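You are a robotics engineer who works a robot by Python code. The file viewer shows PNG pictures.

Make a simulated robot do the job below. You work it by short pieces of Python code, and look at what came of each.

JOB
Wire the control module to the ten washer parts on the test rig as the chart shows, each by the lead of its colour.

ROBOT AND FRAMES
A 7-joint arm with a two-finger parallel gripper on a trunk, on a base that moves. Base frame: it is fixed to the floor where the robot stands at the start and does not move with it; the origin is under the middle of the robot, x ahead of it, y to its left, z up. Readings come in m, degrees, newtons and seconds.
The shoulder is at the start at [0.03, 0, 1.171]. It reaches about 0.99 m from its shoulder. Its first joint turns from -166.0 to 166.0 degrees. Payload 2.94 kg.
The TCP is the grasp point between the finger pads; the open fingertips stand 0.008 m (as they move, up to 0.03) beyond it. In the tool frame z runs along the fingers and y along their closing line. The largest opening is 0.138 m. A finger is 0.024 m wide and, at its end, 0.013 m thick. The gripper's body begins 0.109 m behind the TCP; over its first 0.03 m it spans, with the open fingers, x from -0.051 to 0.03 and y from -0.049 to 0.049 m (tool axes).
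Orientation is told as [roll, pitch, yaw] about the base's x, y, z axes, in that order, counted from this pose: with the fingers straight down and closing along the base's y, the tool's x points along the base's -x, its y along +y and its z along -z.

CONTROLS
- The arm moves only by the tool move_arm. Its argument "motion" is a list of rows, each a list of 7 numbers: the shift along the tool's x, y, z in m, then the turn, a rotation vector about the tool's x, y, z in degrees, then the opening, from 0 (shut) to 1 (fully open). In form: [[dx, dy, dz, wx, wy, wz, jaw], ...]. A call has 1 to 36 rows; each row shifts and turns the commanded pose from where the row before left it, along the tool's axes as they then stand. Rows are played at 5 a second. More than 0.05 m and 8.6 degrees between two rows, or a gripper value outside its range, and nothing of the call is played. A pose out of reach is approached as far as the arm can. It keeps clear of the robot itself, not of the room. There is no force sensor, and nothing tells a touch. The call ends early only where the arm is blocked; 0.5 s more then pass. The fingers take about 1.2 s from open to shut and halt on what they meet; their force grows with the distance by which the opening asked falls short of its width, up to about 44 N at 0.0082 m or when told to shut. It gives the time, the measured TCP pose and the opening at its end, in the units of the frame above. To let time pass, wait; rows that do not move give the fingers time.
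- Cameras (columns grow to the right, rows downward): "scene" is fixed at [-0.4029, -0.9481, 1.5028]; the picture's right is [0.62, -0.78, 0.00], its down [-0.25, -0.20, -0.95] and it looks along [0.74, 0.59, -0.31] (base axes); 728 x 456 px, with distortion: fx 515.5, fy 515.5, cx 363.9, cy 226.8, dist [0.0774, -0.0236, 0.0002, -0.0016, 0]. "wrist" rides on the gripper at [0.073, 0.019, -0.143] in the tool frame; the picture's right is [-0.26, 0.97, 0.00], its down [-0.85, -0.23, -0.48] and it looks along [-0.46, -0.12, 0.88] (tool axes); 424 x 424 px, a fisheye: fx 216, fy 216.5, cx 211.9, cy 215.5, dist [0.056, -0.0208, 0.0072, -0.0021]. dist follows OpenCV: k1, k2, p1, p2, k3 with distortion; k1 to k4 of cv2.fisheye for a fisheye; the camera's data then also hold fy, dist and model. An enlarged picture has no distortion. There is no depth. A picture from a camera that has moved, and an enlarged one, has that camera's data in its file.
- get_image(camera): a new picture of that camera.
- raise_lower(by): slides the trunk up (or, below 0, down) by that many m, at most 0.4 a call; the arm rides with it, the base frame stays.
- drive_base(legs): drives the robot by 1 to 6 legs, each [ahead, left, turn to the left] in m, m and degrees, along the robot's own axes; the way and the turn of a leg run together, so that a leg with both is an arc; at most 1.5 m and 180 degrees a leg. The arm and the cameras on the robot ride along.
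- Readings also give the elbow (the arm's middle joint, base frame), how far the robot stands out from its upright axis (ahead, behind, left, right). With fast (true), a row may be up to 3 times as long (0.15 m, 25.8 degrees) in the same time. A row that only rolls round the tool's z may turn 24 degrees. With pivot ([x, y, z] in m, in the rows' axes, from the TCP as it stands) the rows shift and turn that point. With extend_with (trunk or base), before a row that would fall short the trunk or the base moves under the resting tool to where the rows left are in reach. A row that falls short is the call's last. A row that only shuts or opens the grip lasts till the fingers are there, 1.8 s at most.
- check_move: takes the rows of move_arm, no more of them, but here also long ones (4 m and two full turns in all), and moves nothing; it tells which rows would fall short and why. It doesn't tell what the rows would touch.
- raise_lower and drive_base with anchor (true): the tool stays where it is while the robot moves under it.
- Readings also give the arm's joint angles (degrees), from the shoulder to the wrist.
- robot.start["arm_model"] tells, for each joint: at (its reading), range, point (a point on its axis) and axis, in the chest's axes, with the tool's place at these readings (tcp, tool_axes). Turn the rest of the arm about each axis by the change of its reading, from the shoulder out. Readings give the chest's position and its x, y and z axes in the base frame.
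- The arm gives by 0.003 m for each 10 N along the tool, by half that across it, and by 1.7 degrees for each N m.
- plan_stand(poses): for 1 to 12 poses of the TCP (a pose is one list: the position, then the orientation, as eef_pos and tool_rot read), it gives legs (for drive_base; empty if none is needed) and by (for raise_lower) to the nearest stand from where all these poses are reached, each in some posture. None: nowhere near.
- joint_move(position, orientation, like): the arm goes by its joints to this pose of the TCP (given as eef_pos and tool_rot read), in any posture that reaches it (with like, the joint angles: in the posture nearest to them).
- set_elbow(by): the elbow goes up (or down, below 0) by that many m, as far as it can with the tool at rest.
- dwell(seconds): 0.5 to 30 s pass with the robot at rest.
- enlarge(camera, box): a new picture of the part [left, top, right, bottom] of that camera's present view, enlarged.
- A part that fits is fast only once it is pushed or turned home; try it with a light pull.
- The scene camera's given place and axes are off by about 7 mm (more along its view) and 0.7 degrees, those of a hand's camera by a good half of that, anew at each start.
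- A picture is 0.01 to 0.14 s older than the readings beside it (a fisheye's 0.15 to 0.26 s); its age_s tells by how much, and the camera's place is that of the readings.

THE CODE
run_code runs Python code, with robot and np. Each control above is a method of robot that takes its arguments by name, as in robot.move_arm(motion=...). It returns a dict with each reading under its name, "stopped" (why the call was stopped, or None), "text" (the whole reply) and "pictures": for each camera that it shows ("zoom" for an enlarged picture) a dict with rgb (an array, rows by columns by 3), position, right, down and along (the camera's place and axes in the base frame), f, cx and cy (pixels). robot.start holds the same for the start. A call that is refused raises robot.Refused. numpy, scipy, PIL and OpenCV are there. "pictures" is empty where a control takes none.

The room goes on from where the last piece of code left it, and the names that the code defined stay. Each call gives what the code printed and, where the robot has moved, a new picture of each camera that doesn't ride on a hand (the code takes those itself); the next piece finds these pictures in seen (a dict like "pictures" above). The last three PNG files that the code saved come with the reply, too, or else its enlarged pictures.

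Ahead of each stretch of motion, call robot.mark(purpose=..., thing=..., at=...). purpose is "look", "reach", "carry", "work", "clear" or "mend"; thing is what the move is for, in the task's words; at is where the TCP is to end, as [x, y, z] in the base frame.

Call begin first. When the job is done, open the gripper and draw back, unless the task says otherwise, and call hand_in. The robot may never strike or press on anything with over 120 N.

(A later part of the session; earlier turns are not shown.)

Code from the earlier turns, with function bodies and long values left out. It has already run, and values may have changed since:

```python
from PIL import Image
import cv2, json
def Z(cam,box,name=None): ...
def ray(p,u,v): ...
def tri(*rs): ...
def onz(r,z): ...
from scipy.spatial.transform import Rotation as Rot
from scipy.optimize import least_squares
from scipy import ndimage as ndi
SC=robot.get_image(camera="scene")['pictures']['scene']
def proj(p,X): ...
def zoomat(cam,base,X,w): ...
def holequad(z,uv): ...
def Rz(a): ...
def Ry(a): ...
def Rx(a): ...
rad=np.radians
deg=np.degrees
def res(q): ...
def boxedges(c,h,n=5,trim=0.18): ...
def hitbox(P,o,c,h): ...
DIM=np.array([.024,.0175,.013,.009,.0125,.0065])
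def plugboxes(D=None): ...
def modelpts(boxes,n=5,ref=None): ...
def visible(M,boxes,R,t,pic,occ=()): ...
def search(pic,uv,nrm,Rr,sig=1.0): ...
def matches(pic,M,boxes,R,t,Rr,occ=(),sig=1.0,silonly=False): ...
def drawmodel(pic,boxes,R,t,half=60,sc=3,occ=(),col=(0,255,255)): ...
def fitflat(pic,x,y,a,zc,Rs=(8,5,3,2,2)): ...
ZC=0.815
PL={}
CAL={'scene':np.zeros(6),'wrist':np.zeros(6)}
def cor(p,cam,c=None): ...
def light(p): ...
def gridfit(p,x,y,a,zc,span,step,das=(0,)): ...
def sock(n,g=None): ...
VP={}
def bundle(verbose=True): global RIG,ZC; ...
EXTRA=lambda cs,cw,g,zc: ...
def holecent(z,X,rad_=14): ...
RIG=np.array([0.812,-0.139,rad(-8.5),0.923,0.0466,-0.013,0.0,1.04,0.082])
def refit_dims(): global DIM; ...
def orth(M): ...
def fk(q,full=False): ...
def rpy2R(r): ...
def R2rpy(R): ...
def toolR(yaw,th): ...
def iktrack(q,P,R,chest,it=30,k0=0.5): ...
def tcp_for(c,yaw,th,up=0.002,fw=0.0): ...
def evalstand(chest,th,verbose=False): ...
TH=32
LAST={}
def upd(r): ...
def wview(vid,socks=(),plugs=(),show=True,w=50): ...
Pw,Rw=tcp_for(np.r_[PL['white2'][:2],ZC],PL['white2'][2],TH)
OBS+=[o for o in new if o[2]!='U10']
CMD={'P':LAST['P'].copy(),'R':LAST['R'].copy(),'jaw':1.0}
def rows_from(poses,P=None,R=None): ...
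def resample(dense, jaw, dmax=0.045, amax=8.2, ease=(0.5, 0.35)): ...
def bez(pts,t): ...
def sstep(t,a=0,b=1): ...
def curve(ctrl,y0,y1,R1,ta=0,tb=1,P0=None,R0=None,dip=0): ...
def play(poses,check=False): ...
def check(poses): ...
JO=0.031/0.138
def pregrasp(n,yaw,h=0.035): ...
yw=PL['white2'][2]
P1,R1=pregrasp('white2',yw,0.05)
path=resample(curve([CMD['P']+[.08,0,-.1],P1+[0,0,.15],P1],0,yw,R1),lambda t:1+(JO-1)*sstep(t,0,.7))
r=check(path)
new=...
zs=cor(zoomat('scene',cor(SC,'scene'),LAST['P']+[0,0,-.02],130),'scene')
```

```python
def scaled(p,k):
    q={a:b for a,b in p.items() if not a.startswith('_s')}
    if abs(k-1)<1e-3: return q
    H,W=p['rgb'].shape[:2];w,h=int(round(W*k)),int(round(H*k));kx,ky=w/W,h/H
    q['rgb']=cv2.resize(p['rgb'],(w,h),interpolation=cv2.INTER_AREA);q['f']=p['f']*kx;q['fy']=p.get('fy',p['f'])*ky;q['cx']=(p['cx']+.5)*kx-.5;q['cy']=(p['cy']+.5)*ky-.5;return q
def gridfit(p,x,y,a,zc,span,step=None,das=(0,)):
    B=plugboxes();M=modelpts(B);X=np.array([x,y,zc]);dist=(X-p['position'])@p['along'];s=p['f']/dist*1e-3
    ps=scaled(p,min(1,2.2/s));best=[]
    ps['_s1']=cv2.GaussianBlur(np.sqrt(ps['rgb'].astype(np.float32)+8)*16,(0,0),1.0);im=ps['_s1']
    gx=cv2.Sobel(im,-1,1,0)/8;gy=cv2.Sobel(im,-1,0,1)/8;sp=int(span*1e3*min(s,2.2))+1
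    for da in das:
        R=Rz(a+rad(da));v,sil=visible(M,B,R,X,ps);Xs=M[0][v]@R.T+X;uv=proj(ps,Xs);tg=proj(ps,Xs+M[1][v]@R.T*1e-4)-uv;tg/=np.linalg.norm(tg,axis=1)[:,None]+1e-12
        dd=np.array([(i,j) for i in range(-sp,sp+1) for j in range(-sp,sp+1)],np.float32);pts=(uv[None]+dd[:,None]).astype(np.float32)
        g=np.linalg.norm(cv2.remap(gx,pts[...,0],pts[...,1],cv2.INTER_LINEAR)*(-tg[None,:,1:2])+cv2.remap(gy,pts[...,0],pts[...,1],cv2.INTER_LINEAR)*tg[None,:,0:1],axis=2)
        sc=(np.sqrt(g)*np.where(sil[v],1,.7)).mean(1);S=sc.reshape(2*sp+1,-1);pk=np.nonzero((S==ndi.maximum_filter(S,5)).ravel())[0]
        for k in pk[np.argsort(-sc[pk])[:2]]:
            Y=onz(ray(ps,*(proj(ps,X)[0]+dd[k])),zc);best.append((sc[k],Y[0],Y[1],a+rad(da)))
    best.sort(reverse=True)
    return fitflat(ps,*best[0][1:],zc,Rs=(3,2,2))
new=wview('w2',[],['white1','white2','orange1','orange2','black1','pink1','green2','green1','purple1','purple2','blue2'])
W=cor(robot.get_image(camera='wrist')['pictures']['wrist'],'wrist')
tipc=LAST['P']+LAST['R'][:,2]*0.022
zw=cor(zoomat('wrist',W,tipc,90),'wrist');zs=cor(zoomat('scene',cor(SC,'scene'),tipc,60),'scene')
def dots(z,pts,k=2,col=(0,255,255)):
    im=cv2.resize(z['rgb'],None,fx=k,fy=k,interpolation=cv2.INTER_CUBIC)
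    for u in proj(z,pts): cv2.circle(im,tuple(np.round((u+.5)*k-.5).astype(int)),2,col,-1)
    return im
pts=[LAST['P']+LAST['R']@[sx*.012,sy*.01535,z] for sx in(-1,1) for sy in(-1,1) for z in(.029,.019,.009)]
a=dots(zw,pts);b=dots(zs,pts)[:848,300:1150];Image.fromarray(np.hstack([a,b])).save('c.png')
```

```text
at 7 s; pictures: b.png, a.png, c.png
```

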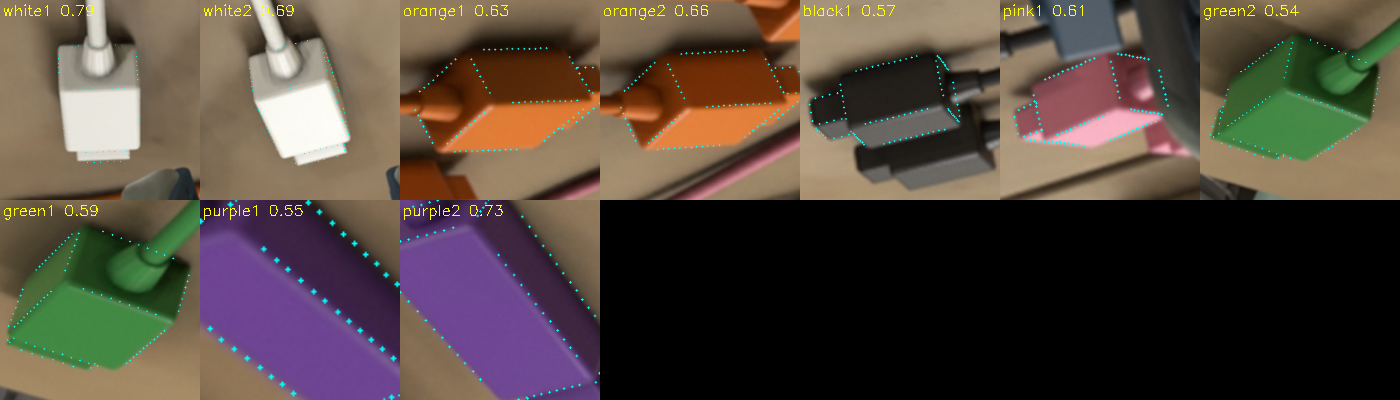

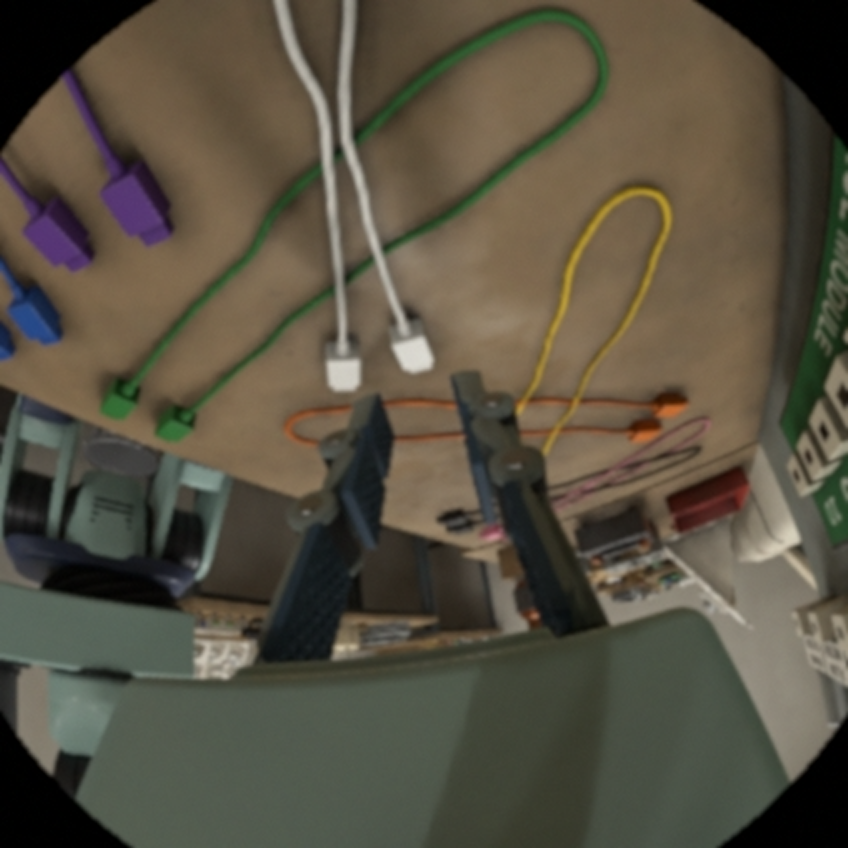

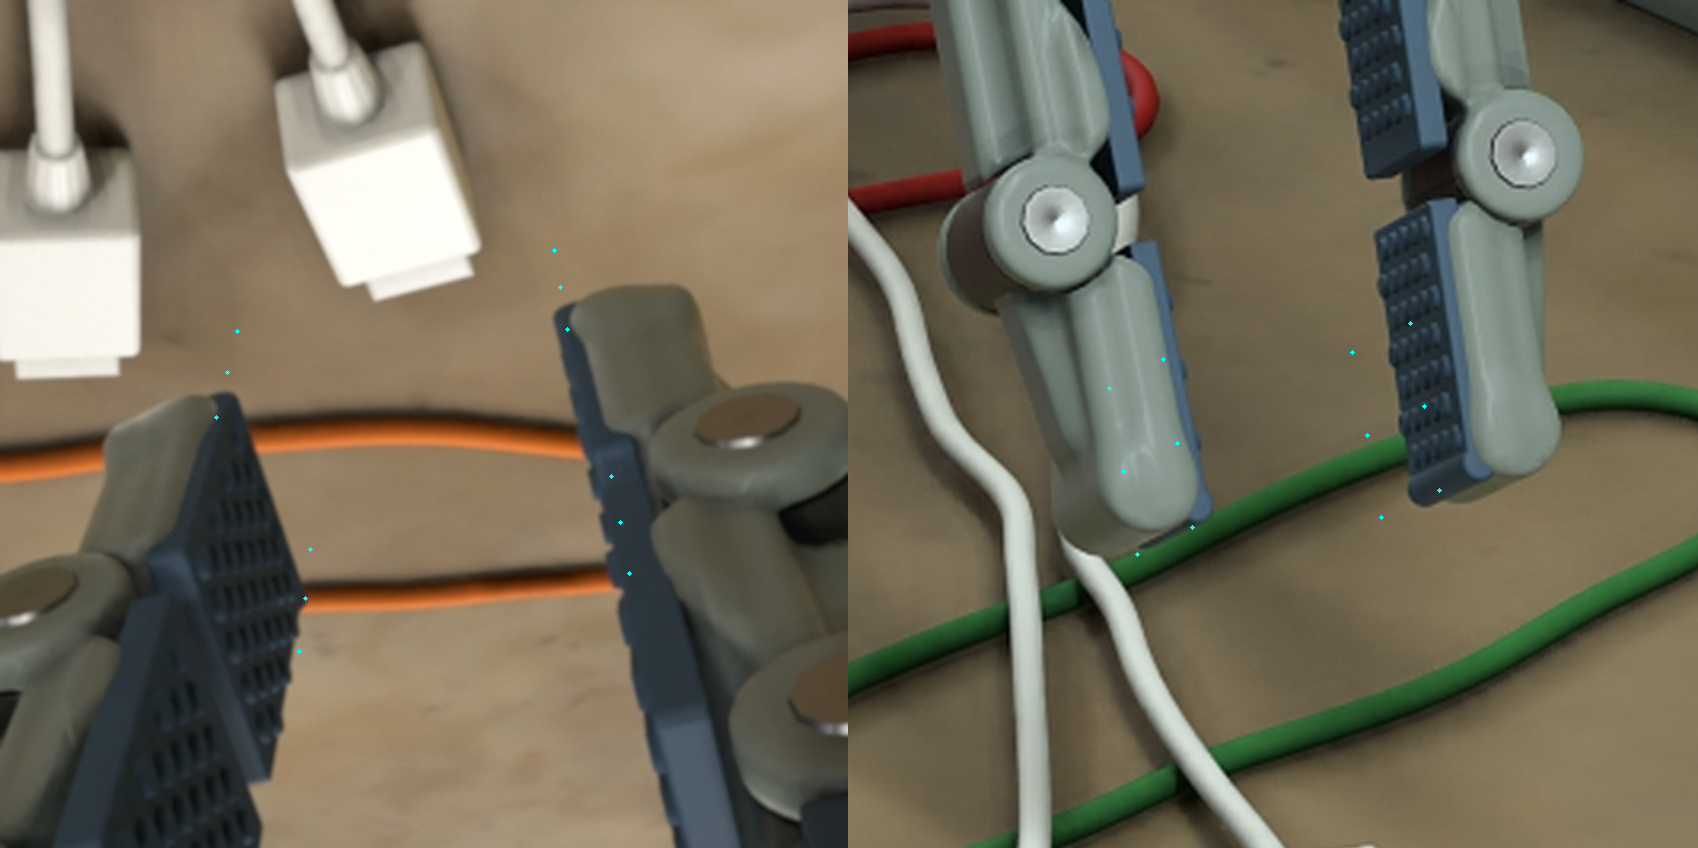

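```python
OBS+=[o for o in new if o[2] in('white1','white2','orange1','orange2','black1','green1','green2')]
OBS[:]=[o for o in OBS if not(o[2]=='purple1' and o[5]=='s')]
XP=np.array([0.015,-0.018,0.011])  # ztip,zbase,half width
FOBS=[]
def addf(cam,z,items,sg,k=2):
    for (sx,sy,which),uv in items: FOBS.append((cam,light(z),LAST['P'].copy(),LAST['R'].copy(),LAST['opening']/2,sx,sy,which,(np.array(uv)+.5)/k-.5,sg))
addf('wrist',zw,[((1,-1,0),(235,391)),((-1,-1,0),(306,590)),((1,-1,1),(183,562)),((-1,-1,1),(271,780)),((1,1,0),(553,308)),((1,1,1),(598,437))],4)
addf('scene',zs,[((-1,1,0),(922,462)),((1,1,0),(864,500)),((-1,1,1),(880,200)),((1,1,1),(828,237)),((-1,-1,0),(665,515)),((-1,-1,1),(607,243))],5)
VSIG={'w0':np.r_[[.002]*3,[rad(.15)]*3]}
def bundle(verbose=True):
    global RIG,ZC,XP
    names=sorted({o[2] for o in OBS if o[2][0] not in 'PU'}); views=sorted({o[5] for o in OBS if o[0]=='wrist'})
    x0=np.r_[CAL['scene'],CAL['wrist'],RIG,ZC,XP,np.concatenate([PL[n][:2] for n in names]),np.concatenate([VP.get(v,np.zeros(6)) for v in views])]
    vs=np.array([VSIG.get(v,np.r_[[.0006]*3,[rad(.1)]*3]) for v in views]);k0=25;k1=k0+2*len(names)
    def f(x,det=False):
        out=[];cs=x[:6];cw=x[6:12];g=x[12:21];zc=x[21];xp=x[22:25];pp=x[k0:k1].reshape(-1,2);vp=x[k1:].reshape(-1,6);cache={}
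        for cam,p,n,uv,sg,v in OBS:
            X=sock(n,g) if n[0] in 'PU' else np.r_[pp[names.index(n)],zc]
            if v not in cache: cache[v]=cor(p,cam,cs if cam=='scene' else cw+vp[views.index(v)])
            q=dict(p);q.update({k:cache[v][k] for k in('position','right','down','along')})
            out.append((proj(q,X)[0]-uv)/sg)
        o2=[(proj(cor(p,cam,cs if cam=='scene' else cw),P+R@[sx*xp[2],sy*h,xp[wh]])[0]-uv)/sg for cam,p,P,R,h,sx,sy,wh,uv,sg in FOBS]
        if det: return out,o2
        return np.r_[np.concatenate(out+o2),cs[:3]/[.005,.005,.009],cs[3:]/rad(.5),cw[:3]/.003,cw[3:]/rad(.3),(vp/vs).ravel(),EXTRA(cs,cw,g,zc)]
    s=least_squares(f,x0,x_scale=1e-3,loss='soft_l1',f_scale=2,max_nfev=15);x=s.x
    CAL['scene']=x[:6];CAL['wrist']=x[6:12];RIG=x[12:21];ZC=x[21];XP=x[22:25]
    for i,n in enumerate(names): PL[n]=np.r_[x[k0+2*i:k0+2+2*i],PL[n][2]]
    for i,v in enumerate(views): VP[v]=x[k1+6*i:][:6]
    sd=np.sqrt(np.diag(np.linalg.inv(s.jac.T@s.jac)))
    if verbose:
        print('scene',x[:3]*1e3,deg(x[3:6]),'wrist',x[6:9]*1e3,deg(x[9:12]));print('rig',RIG,deg(RIG[2]),'zc',ZC,'XP',XP);print('sd',np.round(sd[:25]*1e3,1))
        d,d2=f(x,True);print('rms',np.sqrt(np.mean(np.square(d))),[(o[2],o[5],np.round(e,1)) for o,e in zip(OBS,d) if np.abs(e).max()>3]);print(np.round(d2,1).tolist())
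        for v in views:print(v,np.round(VP[v][:3]*1e3,1),np.round(deg(VP[v][3:]),2))
bundle();print(PL['white2'],PL['white1'])
```

```text
scene [ 1.4527 -1.0494 11.6641] [-0.502   0.0646 -0.4391] wrist [ 0.2273 -4.7523 -4.6476] [ 0.2825  0.0123 -0.0512]
rig [ 0.8139 -0.1354 -0.162   0.9069  0.0477 -0.0102 -0.      1.0263  0.0835] -9.28320710133664 zc 0.8091906468570615 XP [ 0.0261 -0.0063  0.0113]
sd [3.1 2.1 3.4 0.6 2.3 1.  0.5 1.1 2.  1.4 1.9 2.1 1.1 1.  2.4 1.9 0.1 0.2 0.1 2.  0.2 1.9 2.2 2.2 0.4]
rms 0.4329456372267789 []
[[0.1, -0.4], [-0.1, -0.1], [2.2, -2.0], [1.6, -0.9], [-0.3, -0.0], [-3.1, 2.3], [-0.4, 0.8], [-0.1, -0.4], [-0.9, 0.0], [-1.1, -0.7], [0.7, -0.8], [1.8, -0.8]]
w0 [ 0.6  0.3 -0.3] [0.11 0.1  0.03]
w1 [-0.3  0.1  0.1] [-0.02  0.03 -0.01]
w2 [-0.2  0.4 -0.6] [-0.05 -0.12 -0.01]
[ 0.625  -0.114  -2.1274] [ 0.5903 -0.0939 -2.4751]
at 7 s; pictures: none, as the robot has not moved
```

```python
TIP=0.0268;UP=0.0012;FW=-0.002
def sync(): CMD['P']=LAST['P'].copy();CMD['R']=LAST['R'].copy()
def line(P1,R1,jaw,dmax=0.02,P0=None,R0=None,amax=8,ease=(0.7,0.4)):
    P0=CMD['P'] if P0 is None else P0;R0=CMD['R'] if R0 is None else R0
    return resample([(P0,R0),(P1,R1)],jaw,dmax,amax,ease)
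def wpic(): return cor(robot.get_image(camera='wrist')['pictures']['wrist'],'wrist')
def szoom(X,w=60): return cor(zoomat('scene',cor(SC,'scene'),X,w),'scene')
def wzoom(X,w=70,W=None): return cor(zoomat('wrist',W if W is not None else wpic(),X,w),'wrist')
def both(X,ws=70,ww=90,name='c.png'):
    a=wzoom(X,ww);b=szoom(X,ws);Image.fromarray(np.hstack([cv2.resize(a['rgb'],(453,453)),b['rgb']])).save(name);return a,b
X=np.r_[PL['white2'][:2],ZC];z=wzoom(X);q,sc=gridfit(z,*PL['white2'],ZC,0.004);print(q,deg(q[2]),sc)
yw=(q[2]+PL['white2'][2])/2
Pg,Rg=tcp_for(np.r_[q[:2],ZC],yw,TH,UP+0.001,FW)
sync();play(line(Pg,Rg,JO))
a,b=both(X,50,70)
```

```text
[ 0.6256 -0.1142 -2.1223] -121.59781555987081 0.6174254670344921
t 7.8 pos [0.6345, -0.0988, 0.8353] rot [0.0, -32.0, -122.1] open 0.0316 q [-19.7, 56.9, -21.5, 80.7, -8.2, 64.6, 131.4] chest [0.1006, -0.0392, 1.1116]  
  rows 4 err mm [0.4 1.7 1.2] deg [-0.   0.  -0.4]
at 8 s; pictures: scene, c.png
```

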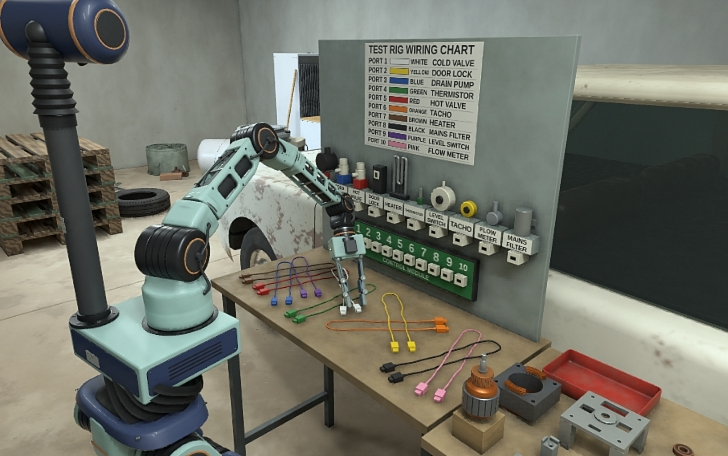

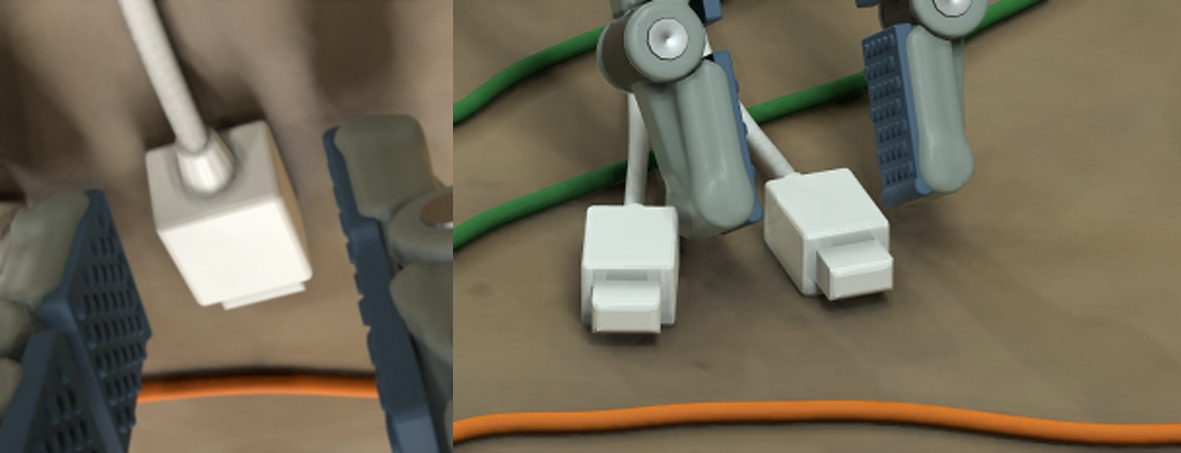

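```python
new=wview('w3',[],['white1','white2','orange1','orange2','green2','green1'])
OBS+=new
FOBS=[o+('w2',) for o in FOBS if not(o[0]=='wrist' and o[7]==1)]
def addf(cam,z,items,sg,k,v):
    for (sx,sy,which),uv in items: FOBS.append((cam,light(z),LAST['P'].copy(),LAST['R'].copy(),0.0155,sx,sy,which,(np.array(uv)+.5)/k-.5,sg,v))
addf('wrist',a,[((1,-1,0),(101,189)),((-1,-1,0),(152,334)),((1,1,0),(322,133))],2,453/424,'w3')
addf('scene',b,[((-1,1,0),(922-453,194)),((1,1,0),(884-453,207)),((-1,-1,0),(763-453,218)),((-1,1,1),(897-453,27)),((1,1,1),(862-453,45)),((-1,-1,1),(725-453,53))],3,1,'w3')
def Cm(p): return np.c_[p['right'],p['down'],p['along']]
def truetool(p,P,R,cw,vp):
    a_=cor(p,'wrist',cw);b_=cor(p,'wrist',cw+vp);D=Cm(b_)@Cm(a_).T
    return b_['position']+D@(P-a_['position']),D@R
def bundle(verbose=True):
    global RIG,ZC,XP
    names=sorted({o[2] for o in OBS if o[2][0] not in 'PU'}); views=sorted({o[5] for o in OBS if o[0]=='wrist'});vpic={o[5]:o[1] for o in OBS}
    x0=np.r_[CAL['scene'],CAL['wrist'],RIG,ZC,XP,np.concatenate([PL[n][:2] for n in names]),np.concatenate([VP.get(v,np.zeros(6)) for v in views])]
    vs=np.array([VSIG.get(v,np.r_[[.001]*3,[rad(.15)]*3]) for v in views]);k0=25;k1=k0+2*len(names)
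    def f(x,det=False):
        out=[];cs=x[:6];cw=x[6:12];g=x[12:21];zc=x[21];xp=x[22:25];pp=x[k0:k1].reshape(-1,2);vp=x[k1:].reshape(-1,6);cache={}
        for cam,p,n,uv,sg,v in OBS:
            X=sock(n,g) if n[0] in 'PU' else np.r_[pp[names.index(n)],zc]
            if v not in cache: cache[v]=cor(p,cam,cs if cam=='scene' else cw+vp[views.index(v)])
            q=dict(p);q.update({k:cache[v][k] for k in('position','right','down','along')})
            out.append((proj(q,X)[0]-uv)/sg)
        o2=[];c2={}
        for cam,p,P,R,h,sx,sy,wh,uv,sg,v in FOBS:
            if cam=='scene':
                if v not in c2:c2[v]=truetool(vpic[v],P,R,cw,vp[views.index(v)])
                P,R=c2[v]
            o2.append((proj(cor(p,cam,cs if cam=='scene' else cw),P+R@[sx*xp[2],sy*h,xp[wh]])[0]-uv)/sg)
        if det: return out,o2
        return np.r_[np.concatenate(out+o2),cs[:3]/[.005,.005,.009],cs[3:]/rad(.5),cw[:3]/.003,cw[3:]/rad(.3),(vp/vs).ravel(),EXTRA(cs,cw,g,zc)]
    s=least_squares(f,x0,x_scale=1e-3,loss='soft_l1',f_scale=2,max_nfev=10);x=s.x
    CAL['scene']=x[:6];CAL['wrist']=x[6:12];RIG=x[12:21];ZC=x[21];XP=x[22:25]
    for i,n in enumerate(names): PL[n]=np.r_[x[k0+2*i:k0+2+2*i],PL[n][2]]
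    for i,v in enumerate(views): VP[v]=x[k1+6*i:][:6]
    sd=np.sqrt(np.diag(np.linalg.inv(s.jac.T@s.jac)))
    if verbose:
        print('scene',x[:3]*1e3,deg(x[3:6]),'wrist',x[6:9]*1e3,deg(x[9:12]));print('rig',RIG,deg(RIG[2]),'zc',ZC,'XP',XP);print('sd',np.round(sd[:25]*1e3,1))
        d,d2=f(x,True);print('rms',np.sqrt(np.mean(np.square(d))),[(o[2],o[5],np.round(e,1)) for o,e in zip(OBS,d) if np.abs(e).max()>3]);print(np.round(d2,1).tolist())
        for v in views:print(v,np.round(VP[v][:3]*1e3,1),np.round(deg(VP[v][3:]),2))
bundle()
Pt,Rt=truetool(new[0][1],LAST['P'],LAST['R'],CAL['wrist'],VP['w3'])
print(Pt,R2rpy(Rt),'tip rel plug',Rz(-yw)@(Pt+Rt[:,2]*XP[0]-np.r_[PL['white2'][:2],ZC]))
```

```text
scene [1.6759 0.1078 8.7824] [-0.4948  0.0407 -0.4529] wrist [-0.4603 -5.9924 -6.271 ] [ 0.2784  0.0576 -0.0975]
rig [ 0.8143 -0.135  -0.1617  0.9055  0.0478 -0.0102 -0.0001  1.0251  0.0837] -9.262455580297424 zc 0.8074344230150254 XP [ 0.0301 -0.0021  0.0119]
sd [3.2 2.4 3.8 0.6 2.3 1.1 0.4 1.2 2.2 1.7 2.1 2.1 1.2 1.2 2.5 2.2 0.1 0.2 0.1 2.3 0.2 2.1 2.4 2.4 0.2]
rms 0.8408514440783488 [('white1', 'w3', array([-0.6, 10.8]))]
[[1.3, -1.3], [1.1, -0.4], [-0.1, -0.6], [0.3, 3.3], [0.4, 2.1], [-0.1, 2.8], [-0.5, 2.1], [1.4, 1.6], [2.6, 1.9], [0.8, -0.2], [0.0, -0.6], [-1.1, 0.5], [-2.0, -1.2], [-0.8, -1.4], [0.6, -1.4], [-3.0, -0.1], [-2.6, -1.1], [4.1, -1.2]]
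w0 [1.1 0.3 0.9] [0.09 0.09 0.05]
w1 [0.2 0.3 1.6] [-0.05  0.02  0.01]
w2 [0.2 0.5 0.7] [ 0.01 -0.19  0.02]
w3 [-0.1  1.5 -0.8] [-0.18  0.09 -0.11]
[ 0.6342 -0.0989  0.8374] [  -0.109   -32.177  -121.9348] tip rel plug [-0.0016  0.      0.0046]
at 8 s; pictures: b.png, a.png
```

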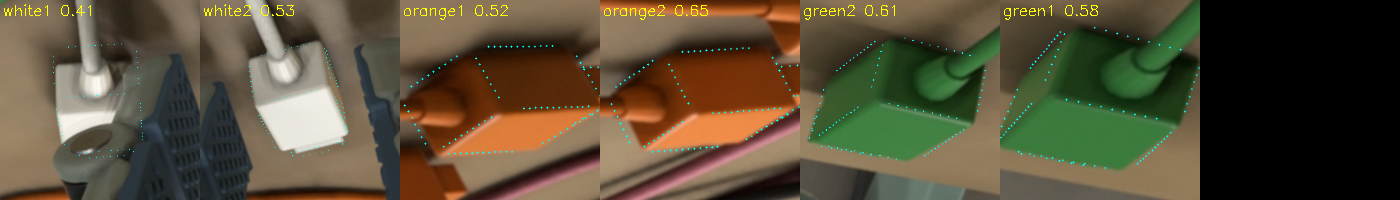

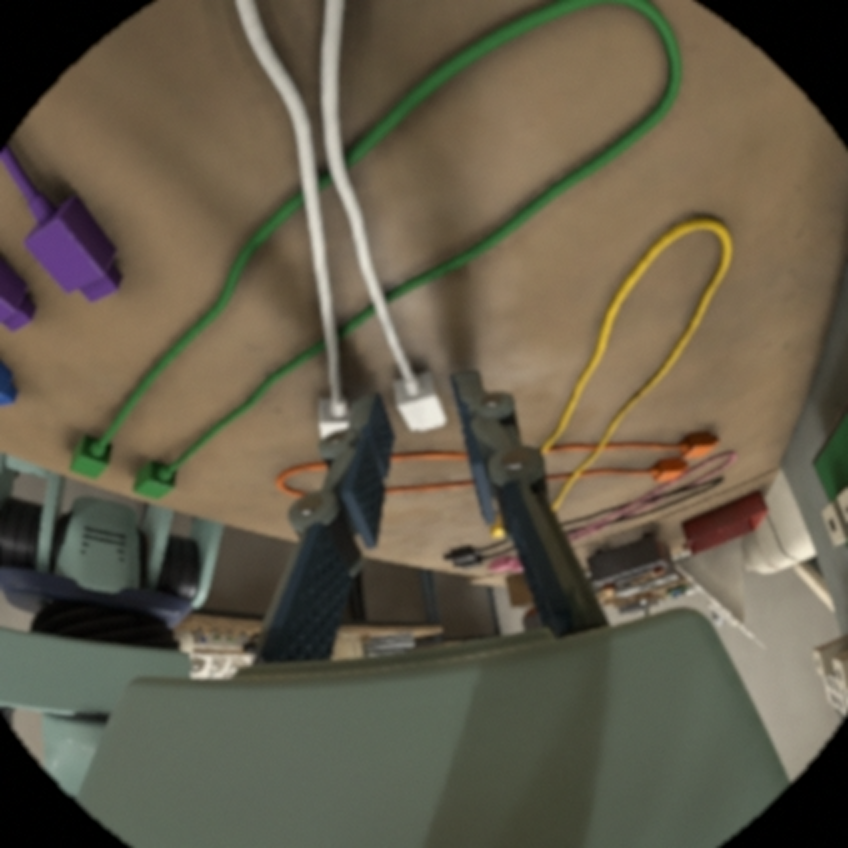

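```python
OBS[:]=[o for o in OBS if not(o[2]=='white1' and o[5]=='w3')]
Pn=CMD['P']+[0,0,-0.0028]-Rz(yw)[:,0]*0.0005
play([(Pn,CMD['R'],JO),(Pn,CMD['R'],0.0)])
a,b=both(X,50,70)
```

```text
t 8.7 pos [0.6344, -0.1, 0.8333] rot [0.3, -31.6, -122.2] open 0.0184 q [-19.7, 56.8, -21.4, 81.1, -8.1, 63.8, 131.4] chest [0.1006, -0.0391, 1.1116]  
  rows 2 err mm [-0.  0.  2.] deg [ 0.2 -0.4 -0.3]
at 9 s; pictures: scene, c.png
```

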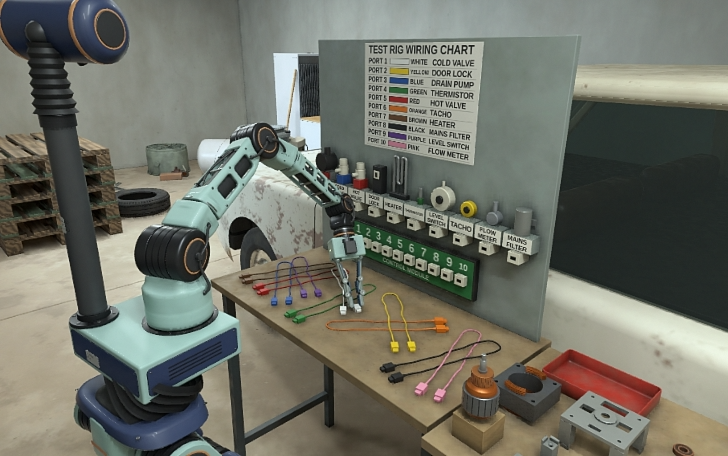

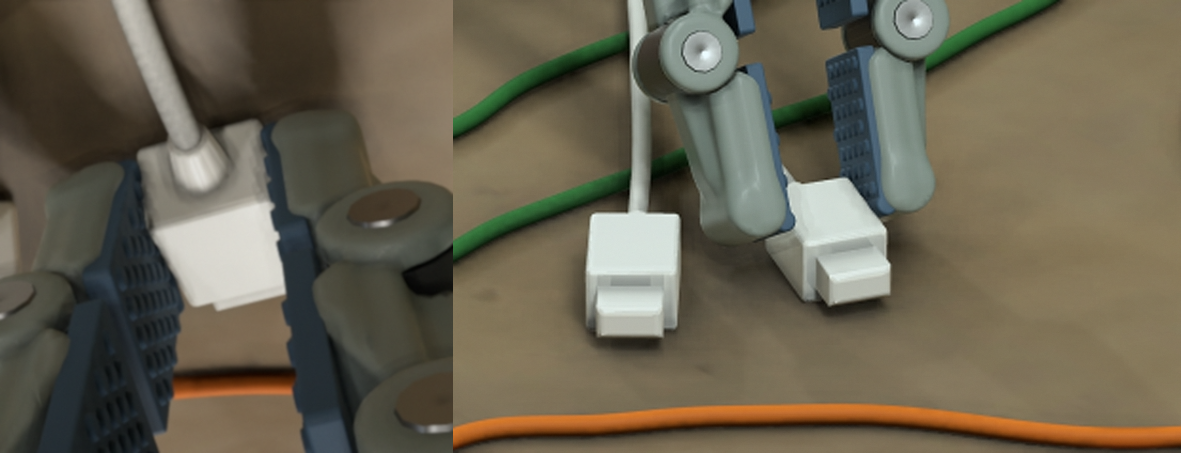

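```python
def fingerocc(P,R,op=0.018):
    return [(R,P+R@[0,s*(op/2+0.0068),-0.012],np.array([.012,.0068,.042])) for s in(-1,1)]
def plugocc(Rp,tp): return [(Rp,tp+Rp@[-0.0165,0,0],np.array([.0045,.0036,.0036])),(Rp,tp+Rp@[-0.035,0,-0.001],np.array([.015,.0028,.0035]))]
def shiftsearch(ps,Rp,tp,occ,sp):
    B=plugboxes();M=modelpts(B);im=cv2.GaussianBlur(np.sqrt(ps['rgb'].astype(np.float32)+8)*16,(0,0),1.0);gx=cv2.Sobel(im,-1,1,0)/8;gy=cv2.Sobel(im,-1,0,1)/8
    v,sil=visible(M,B,Rp,tp,ps,occ);Xs=M[0][v]@Rp.T+tp;uv=proj(ps,Xs);tg=proj(ps,Xs+M[1][v]@Rp.T*1e-4)-uv;tg/=np.linalg.norm(tg,axis=1)[:,None]+1e-12
    dd=np.array([(i,j) for i in range(-2,3) for j in range(-sp,sp+1)],np.float32);pts=(uv[None]+dd[:,None]).astype(np.float32)
    g=np.linalg.norm(cv2.remap(gx,pts[...,0],pts[...,1],cv2.INTER_LINEAR)*(-tg[None,:,1:2])+cv2.remap(gy,pts[...,0],pts[...,1],cv2.INTER_LINEAR)*tg[None,:,0:1],axis=2)
    k=np.sqrt(g).mean(1).argmax();o,d=ray(ps,*(proj(ps,tp)[0]+dd[k]));return o+d*np.linalg.norm(tp-o)
def fithand(z,P,R,Rh,th,sig_t=(.003,.0006,.003),sig_r=(1,4,1),sp=8,ret=False):
    # Rh,th: plug pose in tool frame (prior). returns refined pose in tool frame
    B=plugboxes();M=modelpts(B);Rp0=R@Rh;tp0=P+R@th;s=z['f']/((tp0-z['position'])@z['along'])*1e-3;ps=scaled(z,min(1,4/s))
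    occ0=fingerocc(P,R);x=np.zeros(6)
    x[:3]=Rp0.T@(shiftsearch(ps,Rp0,tp0,occ0+plugocc(Rp0,tp0),sp)-tp0)
    pose=lambda x:(Rp0@Rot.from_rotvec(x[3:]).as_matrix(),tp0+Rp0@x[:3])
    for Rr in(4,3,2,2):
        Rp,tp=pose(x);idx,tg,nr,w=matches(ps,M,B,Rp,tp,Rr,occ0+plugocc(Rp,tp))
        def f(x):
            Rp,tp=pose(x);return np.r_[((proj(ps,M[0][idx]@Rp.T+tp)-tg)*nr).sum(1)*w/1.2,x[:3]/sig_t,x[3:]/rad(sig_r)]
        x=least_squares(f,x,loss='soft_l1',f_scale=.7,x_scale=[1e-3]*3+[.03]*3).x
    Rp,tp=pose(x);im=cv2.resize(drawmodel(z,B,Rp,tp,int(24*s),2,occ0+plugocc(Rp,tp),(255,0,0) if ret else (0,255,255)),(453,453))
    return R.T@Rp,R.T@(tp-P),x,im
RH0=toolR(0,TH).T
Xp=np.r_[PL['white2'][:2],ZC];th0=LAST['R'].T@(Xp-LAST['P']);print('from readings',th0*1e3)
z=wzoom(Xp,60);Rh,th,x,im=fithand(z,LAST['P'],LAST['R'],RH0,th0,sig_t=(.003,.002,.003),ret=True);print(th*1e3,x[:3]*1e3,deg(x[3:]));Image.fromarray(im).save('c.png')
print('plug rel tcp, plug axes',RH0.T@th*1e3)
def insert_pose(s,gap,Rh,th):
    # tool pose with nose tip 'gap' in front of the socket face
    Rp=Rz(RIG[2]);tp=sock(s)-Rp[:,0]*(gap+DIM[0]/2+DIM[3]);R=Rp@Rh.T;return tp-R@th,R
Pi,Ri=insert_pose('P1',0.014,RH0,th);nn=Rz(RIG[2])[:,0]
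dense=curve([CMD['P']+[0,0,.12],Pi-nn*.12+[0,0,.03],Pi-nn*.05,Pi],yw,RIG[2],Ri,0.08,0.9);path=resample(dense,0.0,0.03,8);print(len(path));r=check(path)
```

```text
from readings [-0.6916 -0.916  30.7895]
[ 1.8681 -0.577  27.3496] [-3.9937  0.339   1.5607] [0.2287 1.5121 0.1136]
plug rel tcp, plug axes [ 12.9088  -0.577  -24.1837]
18
check: every row is in reach
at 9 s; pictures: scene, c.png
```

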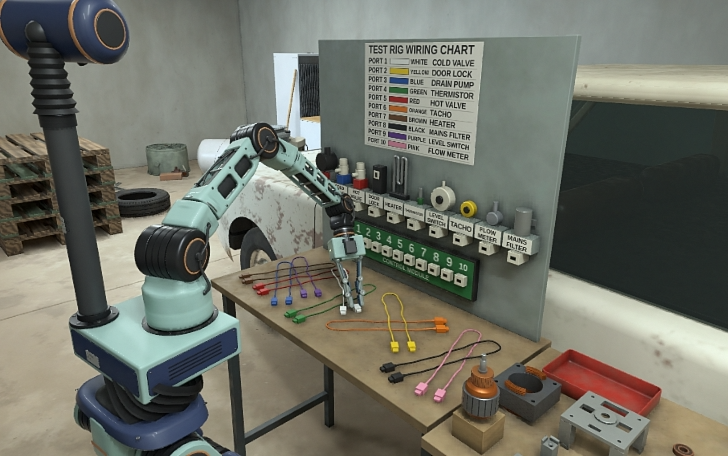

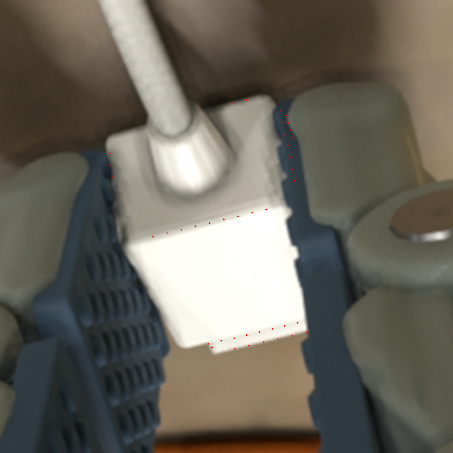

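```python
th=th0.copy();Pi,Ri=insert_pose('P1',0.014,RH0,th)
dense=curve([CMD['P']+[0,0,.12],Pi-nn*.12+[0,0,.03],Pi-nn*.05,Pi],yw,RIG[2],Ri,0.08,0.9);path=resample(dense,0.0,0.03,8)
robot.mark(purpose="carry",thing="white lead's plug to port 1",at=Pi.tolist())
play(path)
new=wview('w4',['P%d'%i for i in range(1,8)]+['U%d'%i for i in range(1,6)],[])
a,b=both(sock('P1')-nn*.02,60,70)
```

```text
t 12.8 pos [0.8001, 0.0873, 0.9342] rot [0.8, -32.1, -9.9] open 0.0179 q [-14.4, 40.0, 1.9, 90.6, -35.9, 23.7, 55.1] chest [0.1006, -0.0392, 1.1116]  
  rows 18 err mm [1.7 0.6 3. ] deg [ 0.7 -0.2 -0.2]
at 13 s; pictures: scene, b.png, a.png, c.png
```

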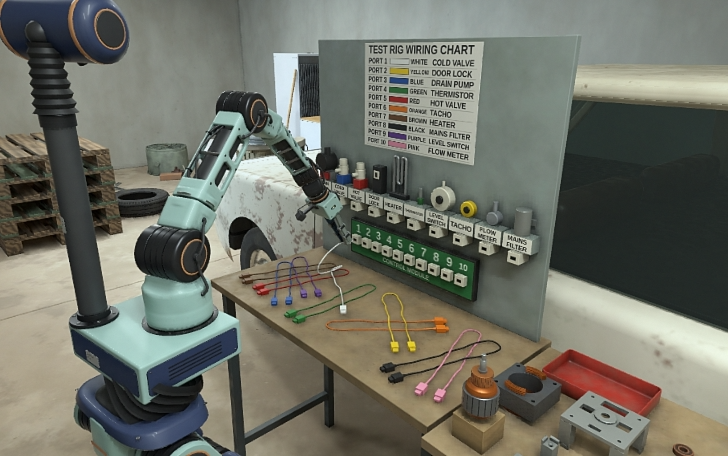

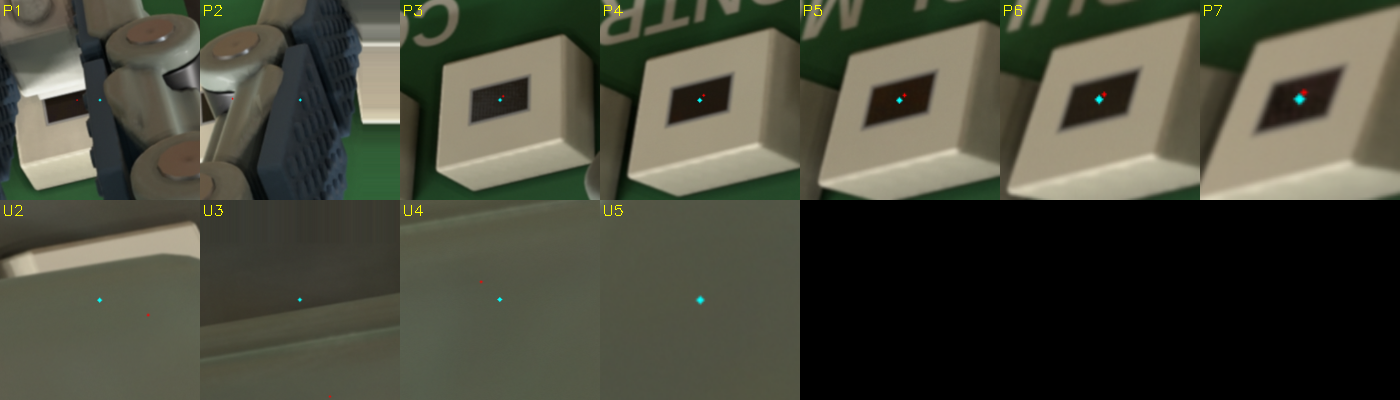

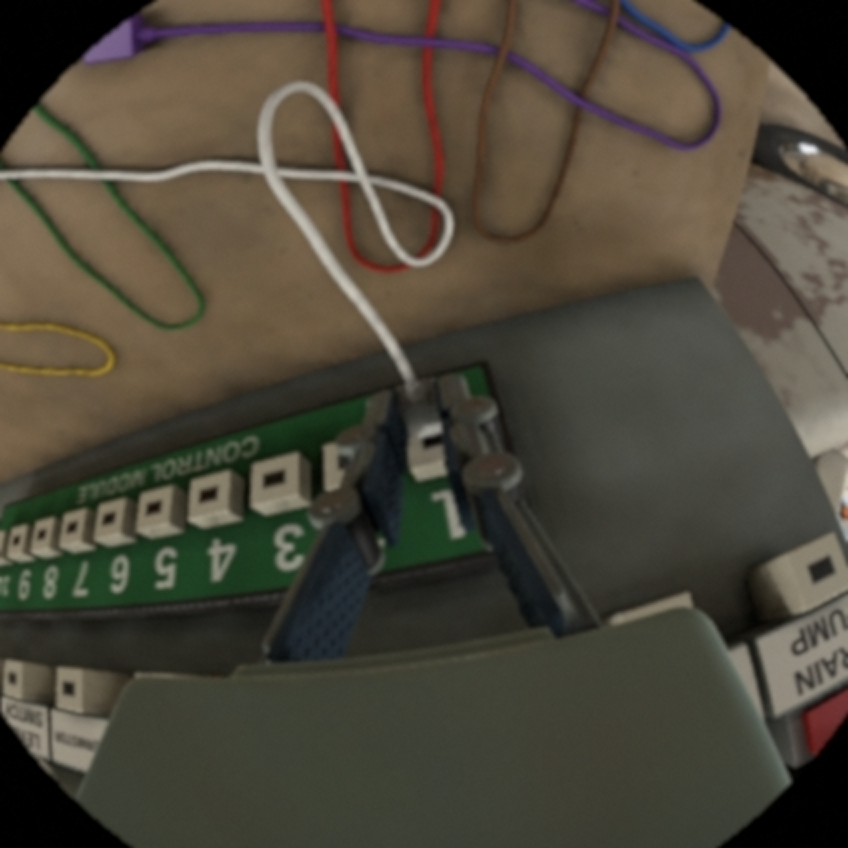

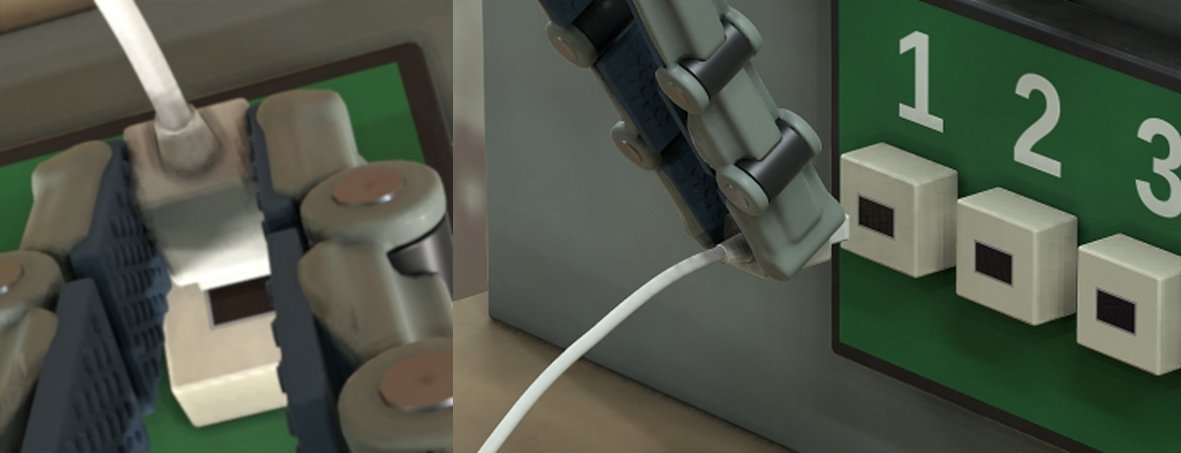

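```python
new2=wview('w4',['P3','P4','P5','P6','P7','P8','U1','U6'],[])
OBS+=new2;bundle()
Pt,Rt=truetool(new2[0][1],LAST['P'],LAST['R'],CAL['wrist'],VP['w4']);print(Pt,R2rpy(Rt),CMD['P'],R2rpy(CMD['R']))
zs=szoom(sock('P1')-nn*.022,40);zw=wzoom(sock('P1')-nn*.022,50);zw=cor(zw,'wrist',CAL['wrist']+VP['w4'])
Rp=Rt@RH0;tp=Pt+Rt@th0
print('nose tip rel hole',Rz(-RIG[2])@(tp+Rp[:,0]*(DIM[0]/2+DIM[3])-sock('P1')))
def overlay(z,Rp,tp,s,k=2,col=(0,255,255)):
    B=plugboxes();M=modelpts(B,8);v,_=visible(M,B,Rp,tp,z);im=dots(z,M[0][v]@Rp.T+tp,k,col)
    for u in proj(z,[sock(s)+Rz(RIG[2])@[0,a*.0075,b*.004] for a,b in((-1,-1),(1,-1),(1,1),(-1,1),(0,0))]): cv2.circle(im,tuple(np.round((u+.5)*k-.5).astype(int)),3,(255,0,0),-1)
    return im
Image.fromarray(np.hstack([overlay(zw,Rp,tp,'P1'),overlay(zs,Rp,tp,'P1')[30:878,350:1200]])).save('c.png');print(zs['f'],zw['f'])
```

```text
scene [1.3611 1.5064 6.2812] [-0.4954  0.0626 -0.4444] wrist [-0.3774 -6.8877 -5.1935] [ 0.266   0.0381 -0.0768]
rig [ 0.8142 -0.1356 -0.162   0.9039  0.0479 -0.0102 -0.0001  1.0238  0.0839] -9.283887715637126 zc 0.8057512105349038 XP [ 0.0318 -0.0005  0.0119]
sd [2.9 1.7 3.  0.6 2.1 1.  0.4 0.9 1.3 1.6 1.8 1.9 0.8 0.8 2.2 1.6 0.1 0.2 0.1 1.5 0.2 1.6 1.7 1.6 0.2]
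rms 0.49601835302165515 [('orange1', 'w3', array([0.4, 3. ]))]
[[1.3, -1.3], [1.2, -0.3], [-0.2, -0.5], [0.3, 3.3], [0.4, 2.1], [-0.1, 2.7], [-0.6, 2.0], [1.4, 1.6], [2.6, 1.8], [0.8, -0.0], [0.1, -0.4], [-1.3, 0.7], [-1.8, -1.1], [-0.6, -1.1], [0.9, -1.2], [-2.8, -0.0], [-2.4, -1.0], [4.4, -1.3]]
w0 [ 0.6  0.3 -0.1] [0.11 0.09 0.06]
w1 [-0.4  0.3  0.7] [-0.03  0.01  0.01]
w2 [0.1 0.4 0.6] [ 0.03 -0.2   0.02]
w3 [ 0.   0.6 -0.9] [-0.28  0.05 -0.15]
w4 [ 0.2 -0.8 -0.3] [ 0.07 -0.02  0.06]
[0.7996 0.0878 0.9335] [  0.8677 -32.0338  -9.9714] [0.7984 0.0867 0.9312] [  0.     -32.      -9.2625]
nose tip rel hole [-0.0131  0.0018  0.0039]
8235.8 1581.7
at 13 s; pictures: b.png, a.png, c.png
```

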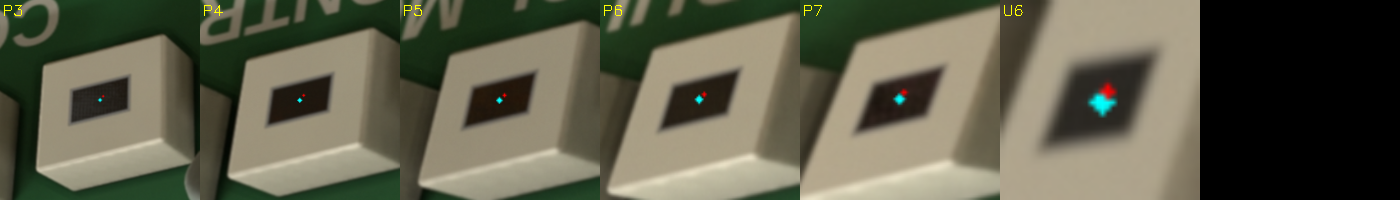

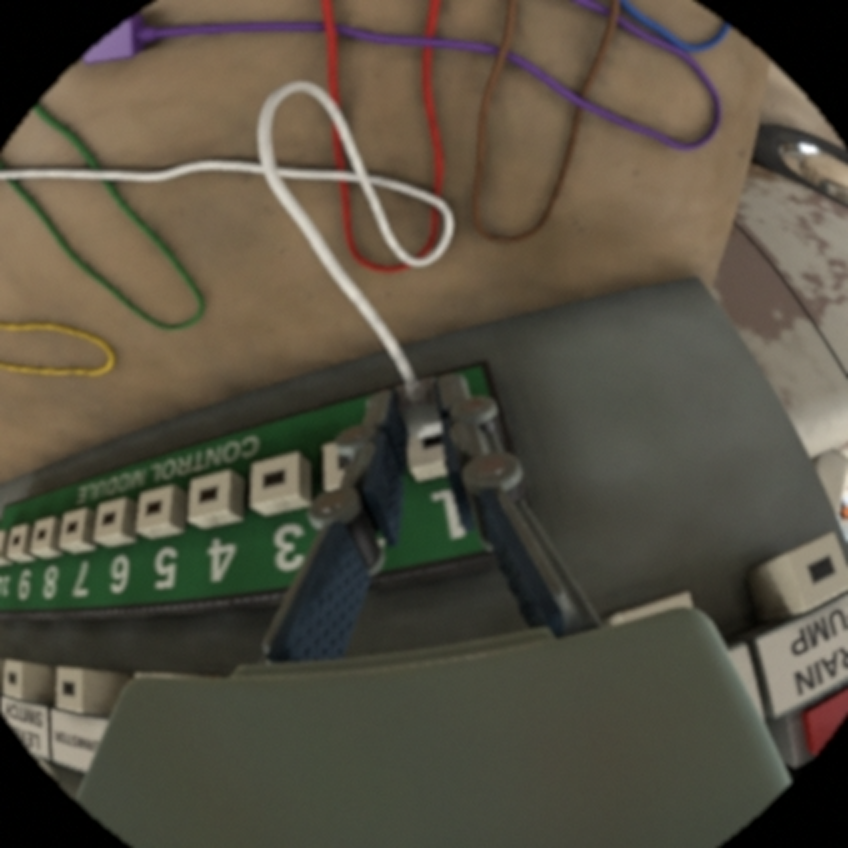

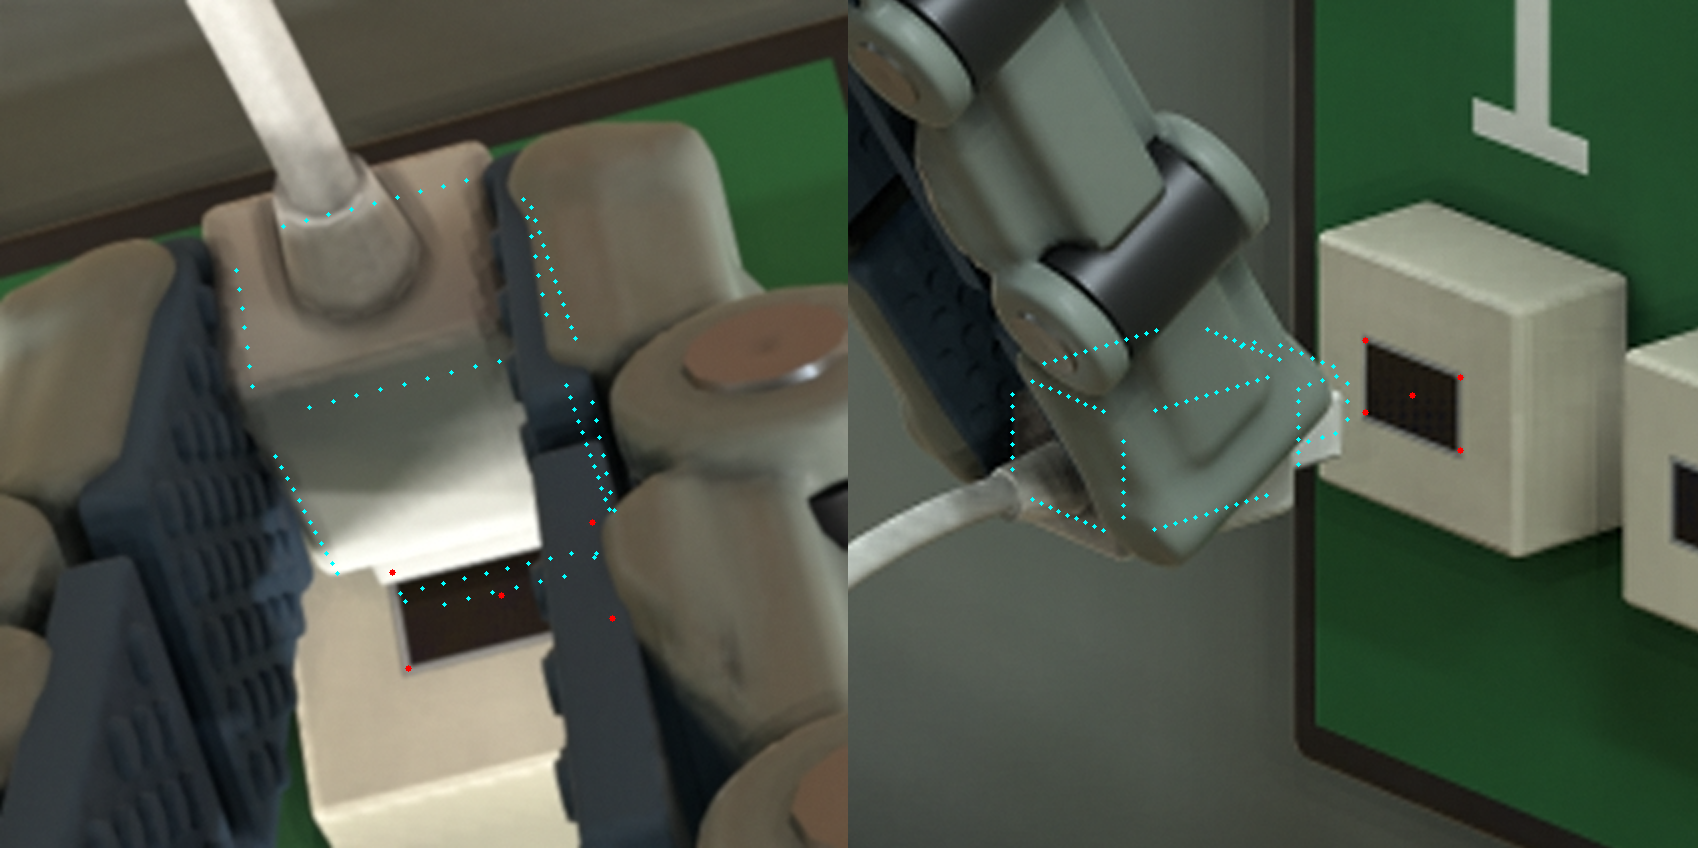

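```python
L_,W_,H_,l_,w_,h_=DIM
def cpt(s): return np.array([L_/2+l_,s[1]*w_/2,s[2]*h_/2]) if s[3] else np.array(s[:3])*[L_/2,W_/2,H_/2]
cl=[(zw,(-1,-1,-1,0),(200,212)),(zw,(-1,1,-1,0),(486,139)),(zw,(-1,-1,1,0),(240,398)),(zw,(1,-1,1,0),(324,579)),(zw,(1,-1,1,1),(380,587))]
cl+=[(zs,s,(u-848+350,v+30)) for s,(u,v) in [((1,-1,1,1),(1341,391)),((1,-1,-1,1),(1341,453)),((1,-1,-1,0),(1293,504)),((-1,-1,-1,0),(1122,559))]]
pose=lambda x:(Rp@Rot.from_rotvec(x[3:]).as_matrix(),tp+Rp@x[:3])
def f(x):
    R_,t_=pose(x);return np.r_[np.concatenate([proj(z,R_@cpt(s)+t_)[0]-((np.array(uv)+.5)/2-.5) for z,s,uv in cl]),x[3:]/rad([.5,2,.5])]
s=least_squares(f,np.zeros(6),x_scale=1e-3);print(s.x[:3]*1e3,deg(s.x[3:]),np.round(s.fun,1))
Rp2,tp2=pose(s.x);print('nose tip rel hole',Rz(-RIG[2])@(tp2+Rp2[:,0]*(L_/2+l_)-sock('P1'))*1e3,'ang',Rot.from_matrix(Rz(-RIG[2])@Rp2).as_euler('xyz',degrees=True))
print('in hand',Rt.T@(tp2-Pt)*1e3,RH0.T@Rt.T@(tp2-Pt)*1e3)
Image.fromarray(np.hstack([overlay(zw,Rp2,tp2,'P1'),overlay(zs,Rp2,tp2,'P1')[30:878,350:1200]])).save('c.png')
```

```text
[-1.5934 -1.2279 -1.3373] [-1.2555  0.8388 -0.5595] [ 1.2  1.   1.  -0.2 -4.3 -1.3  1.1  0.1  1.2 -0.5  1.5  1.1  1.3 -1.1  0.5  0.7 -2.3 -2.  -2.5  0.4 -1.1]
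nose tip rel hole [-14.6913   0.3956   2.2097] ang [-0.5237  0.8031 -0.7856]
in hand [ 1.3683 -2.1439 31.0792] [ 15.3091  -2.1439 -27.0818]
at 13 s; pictures: c.png
```

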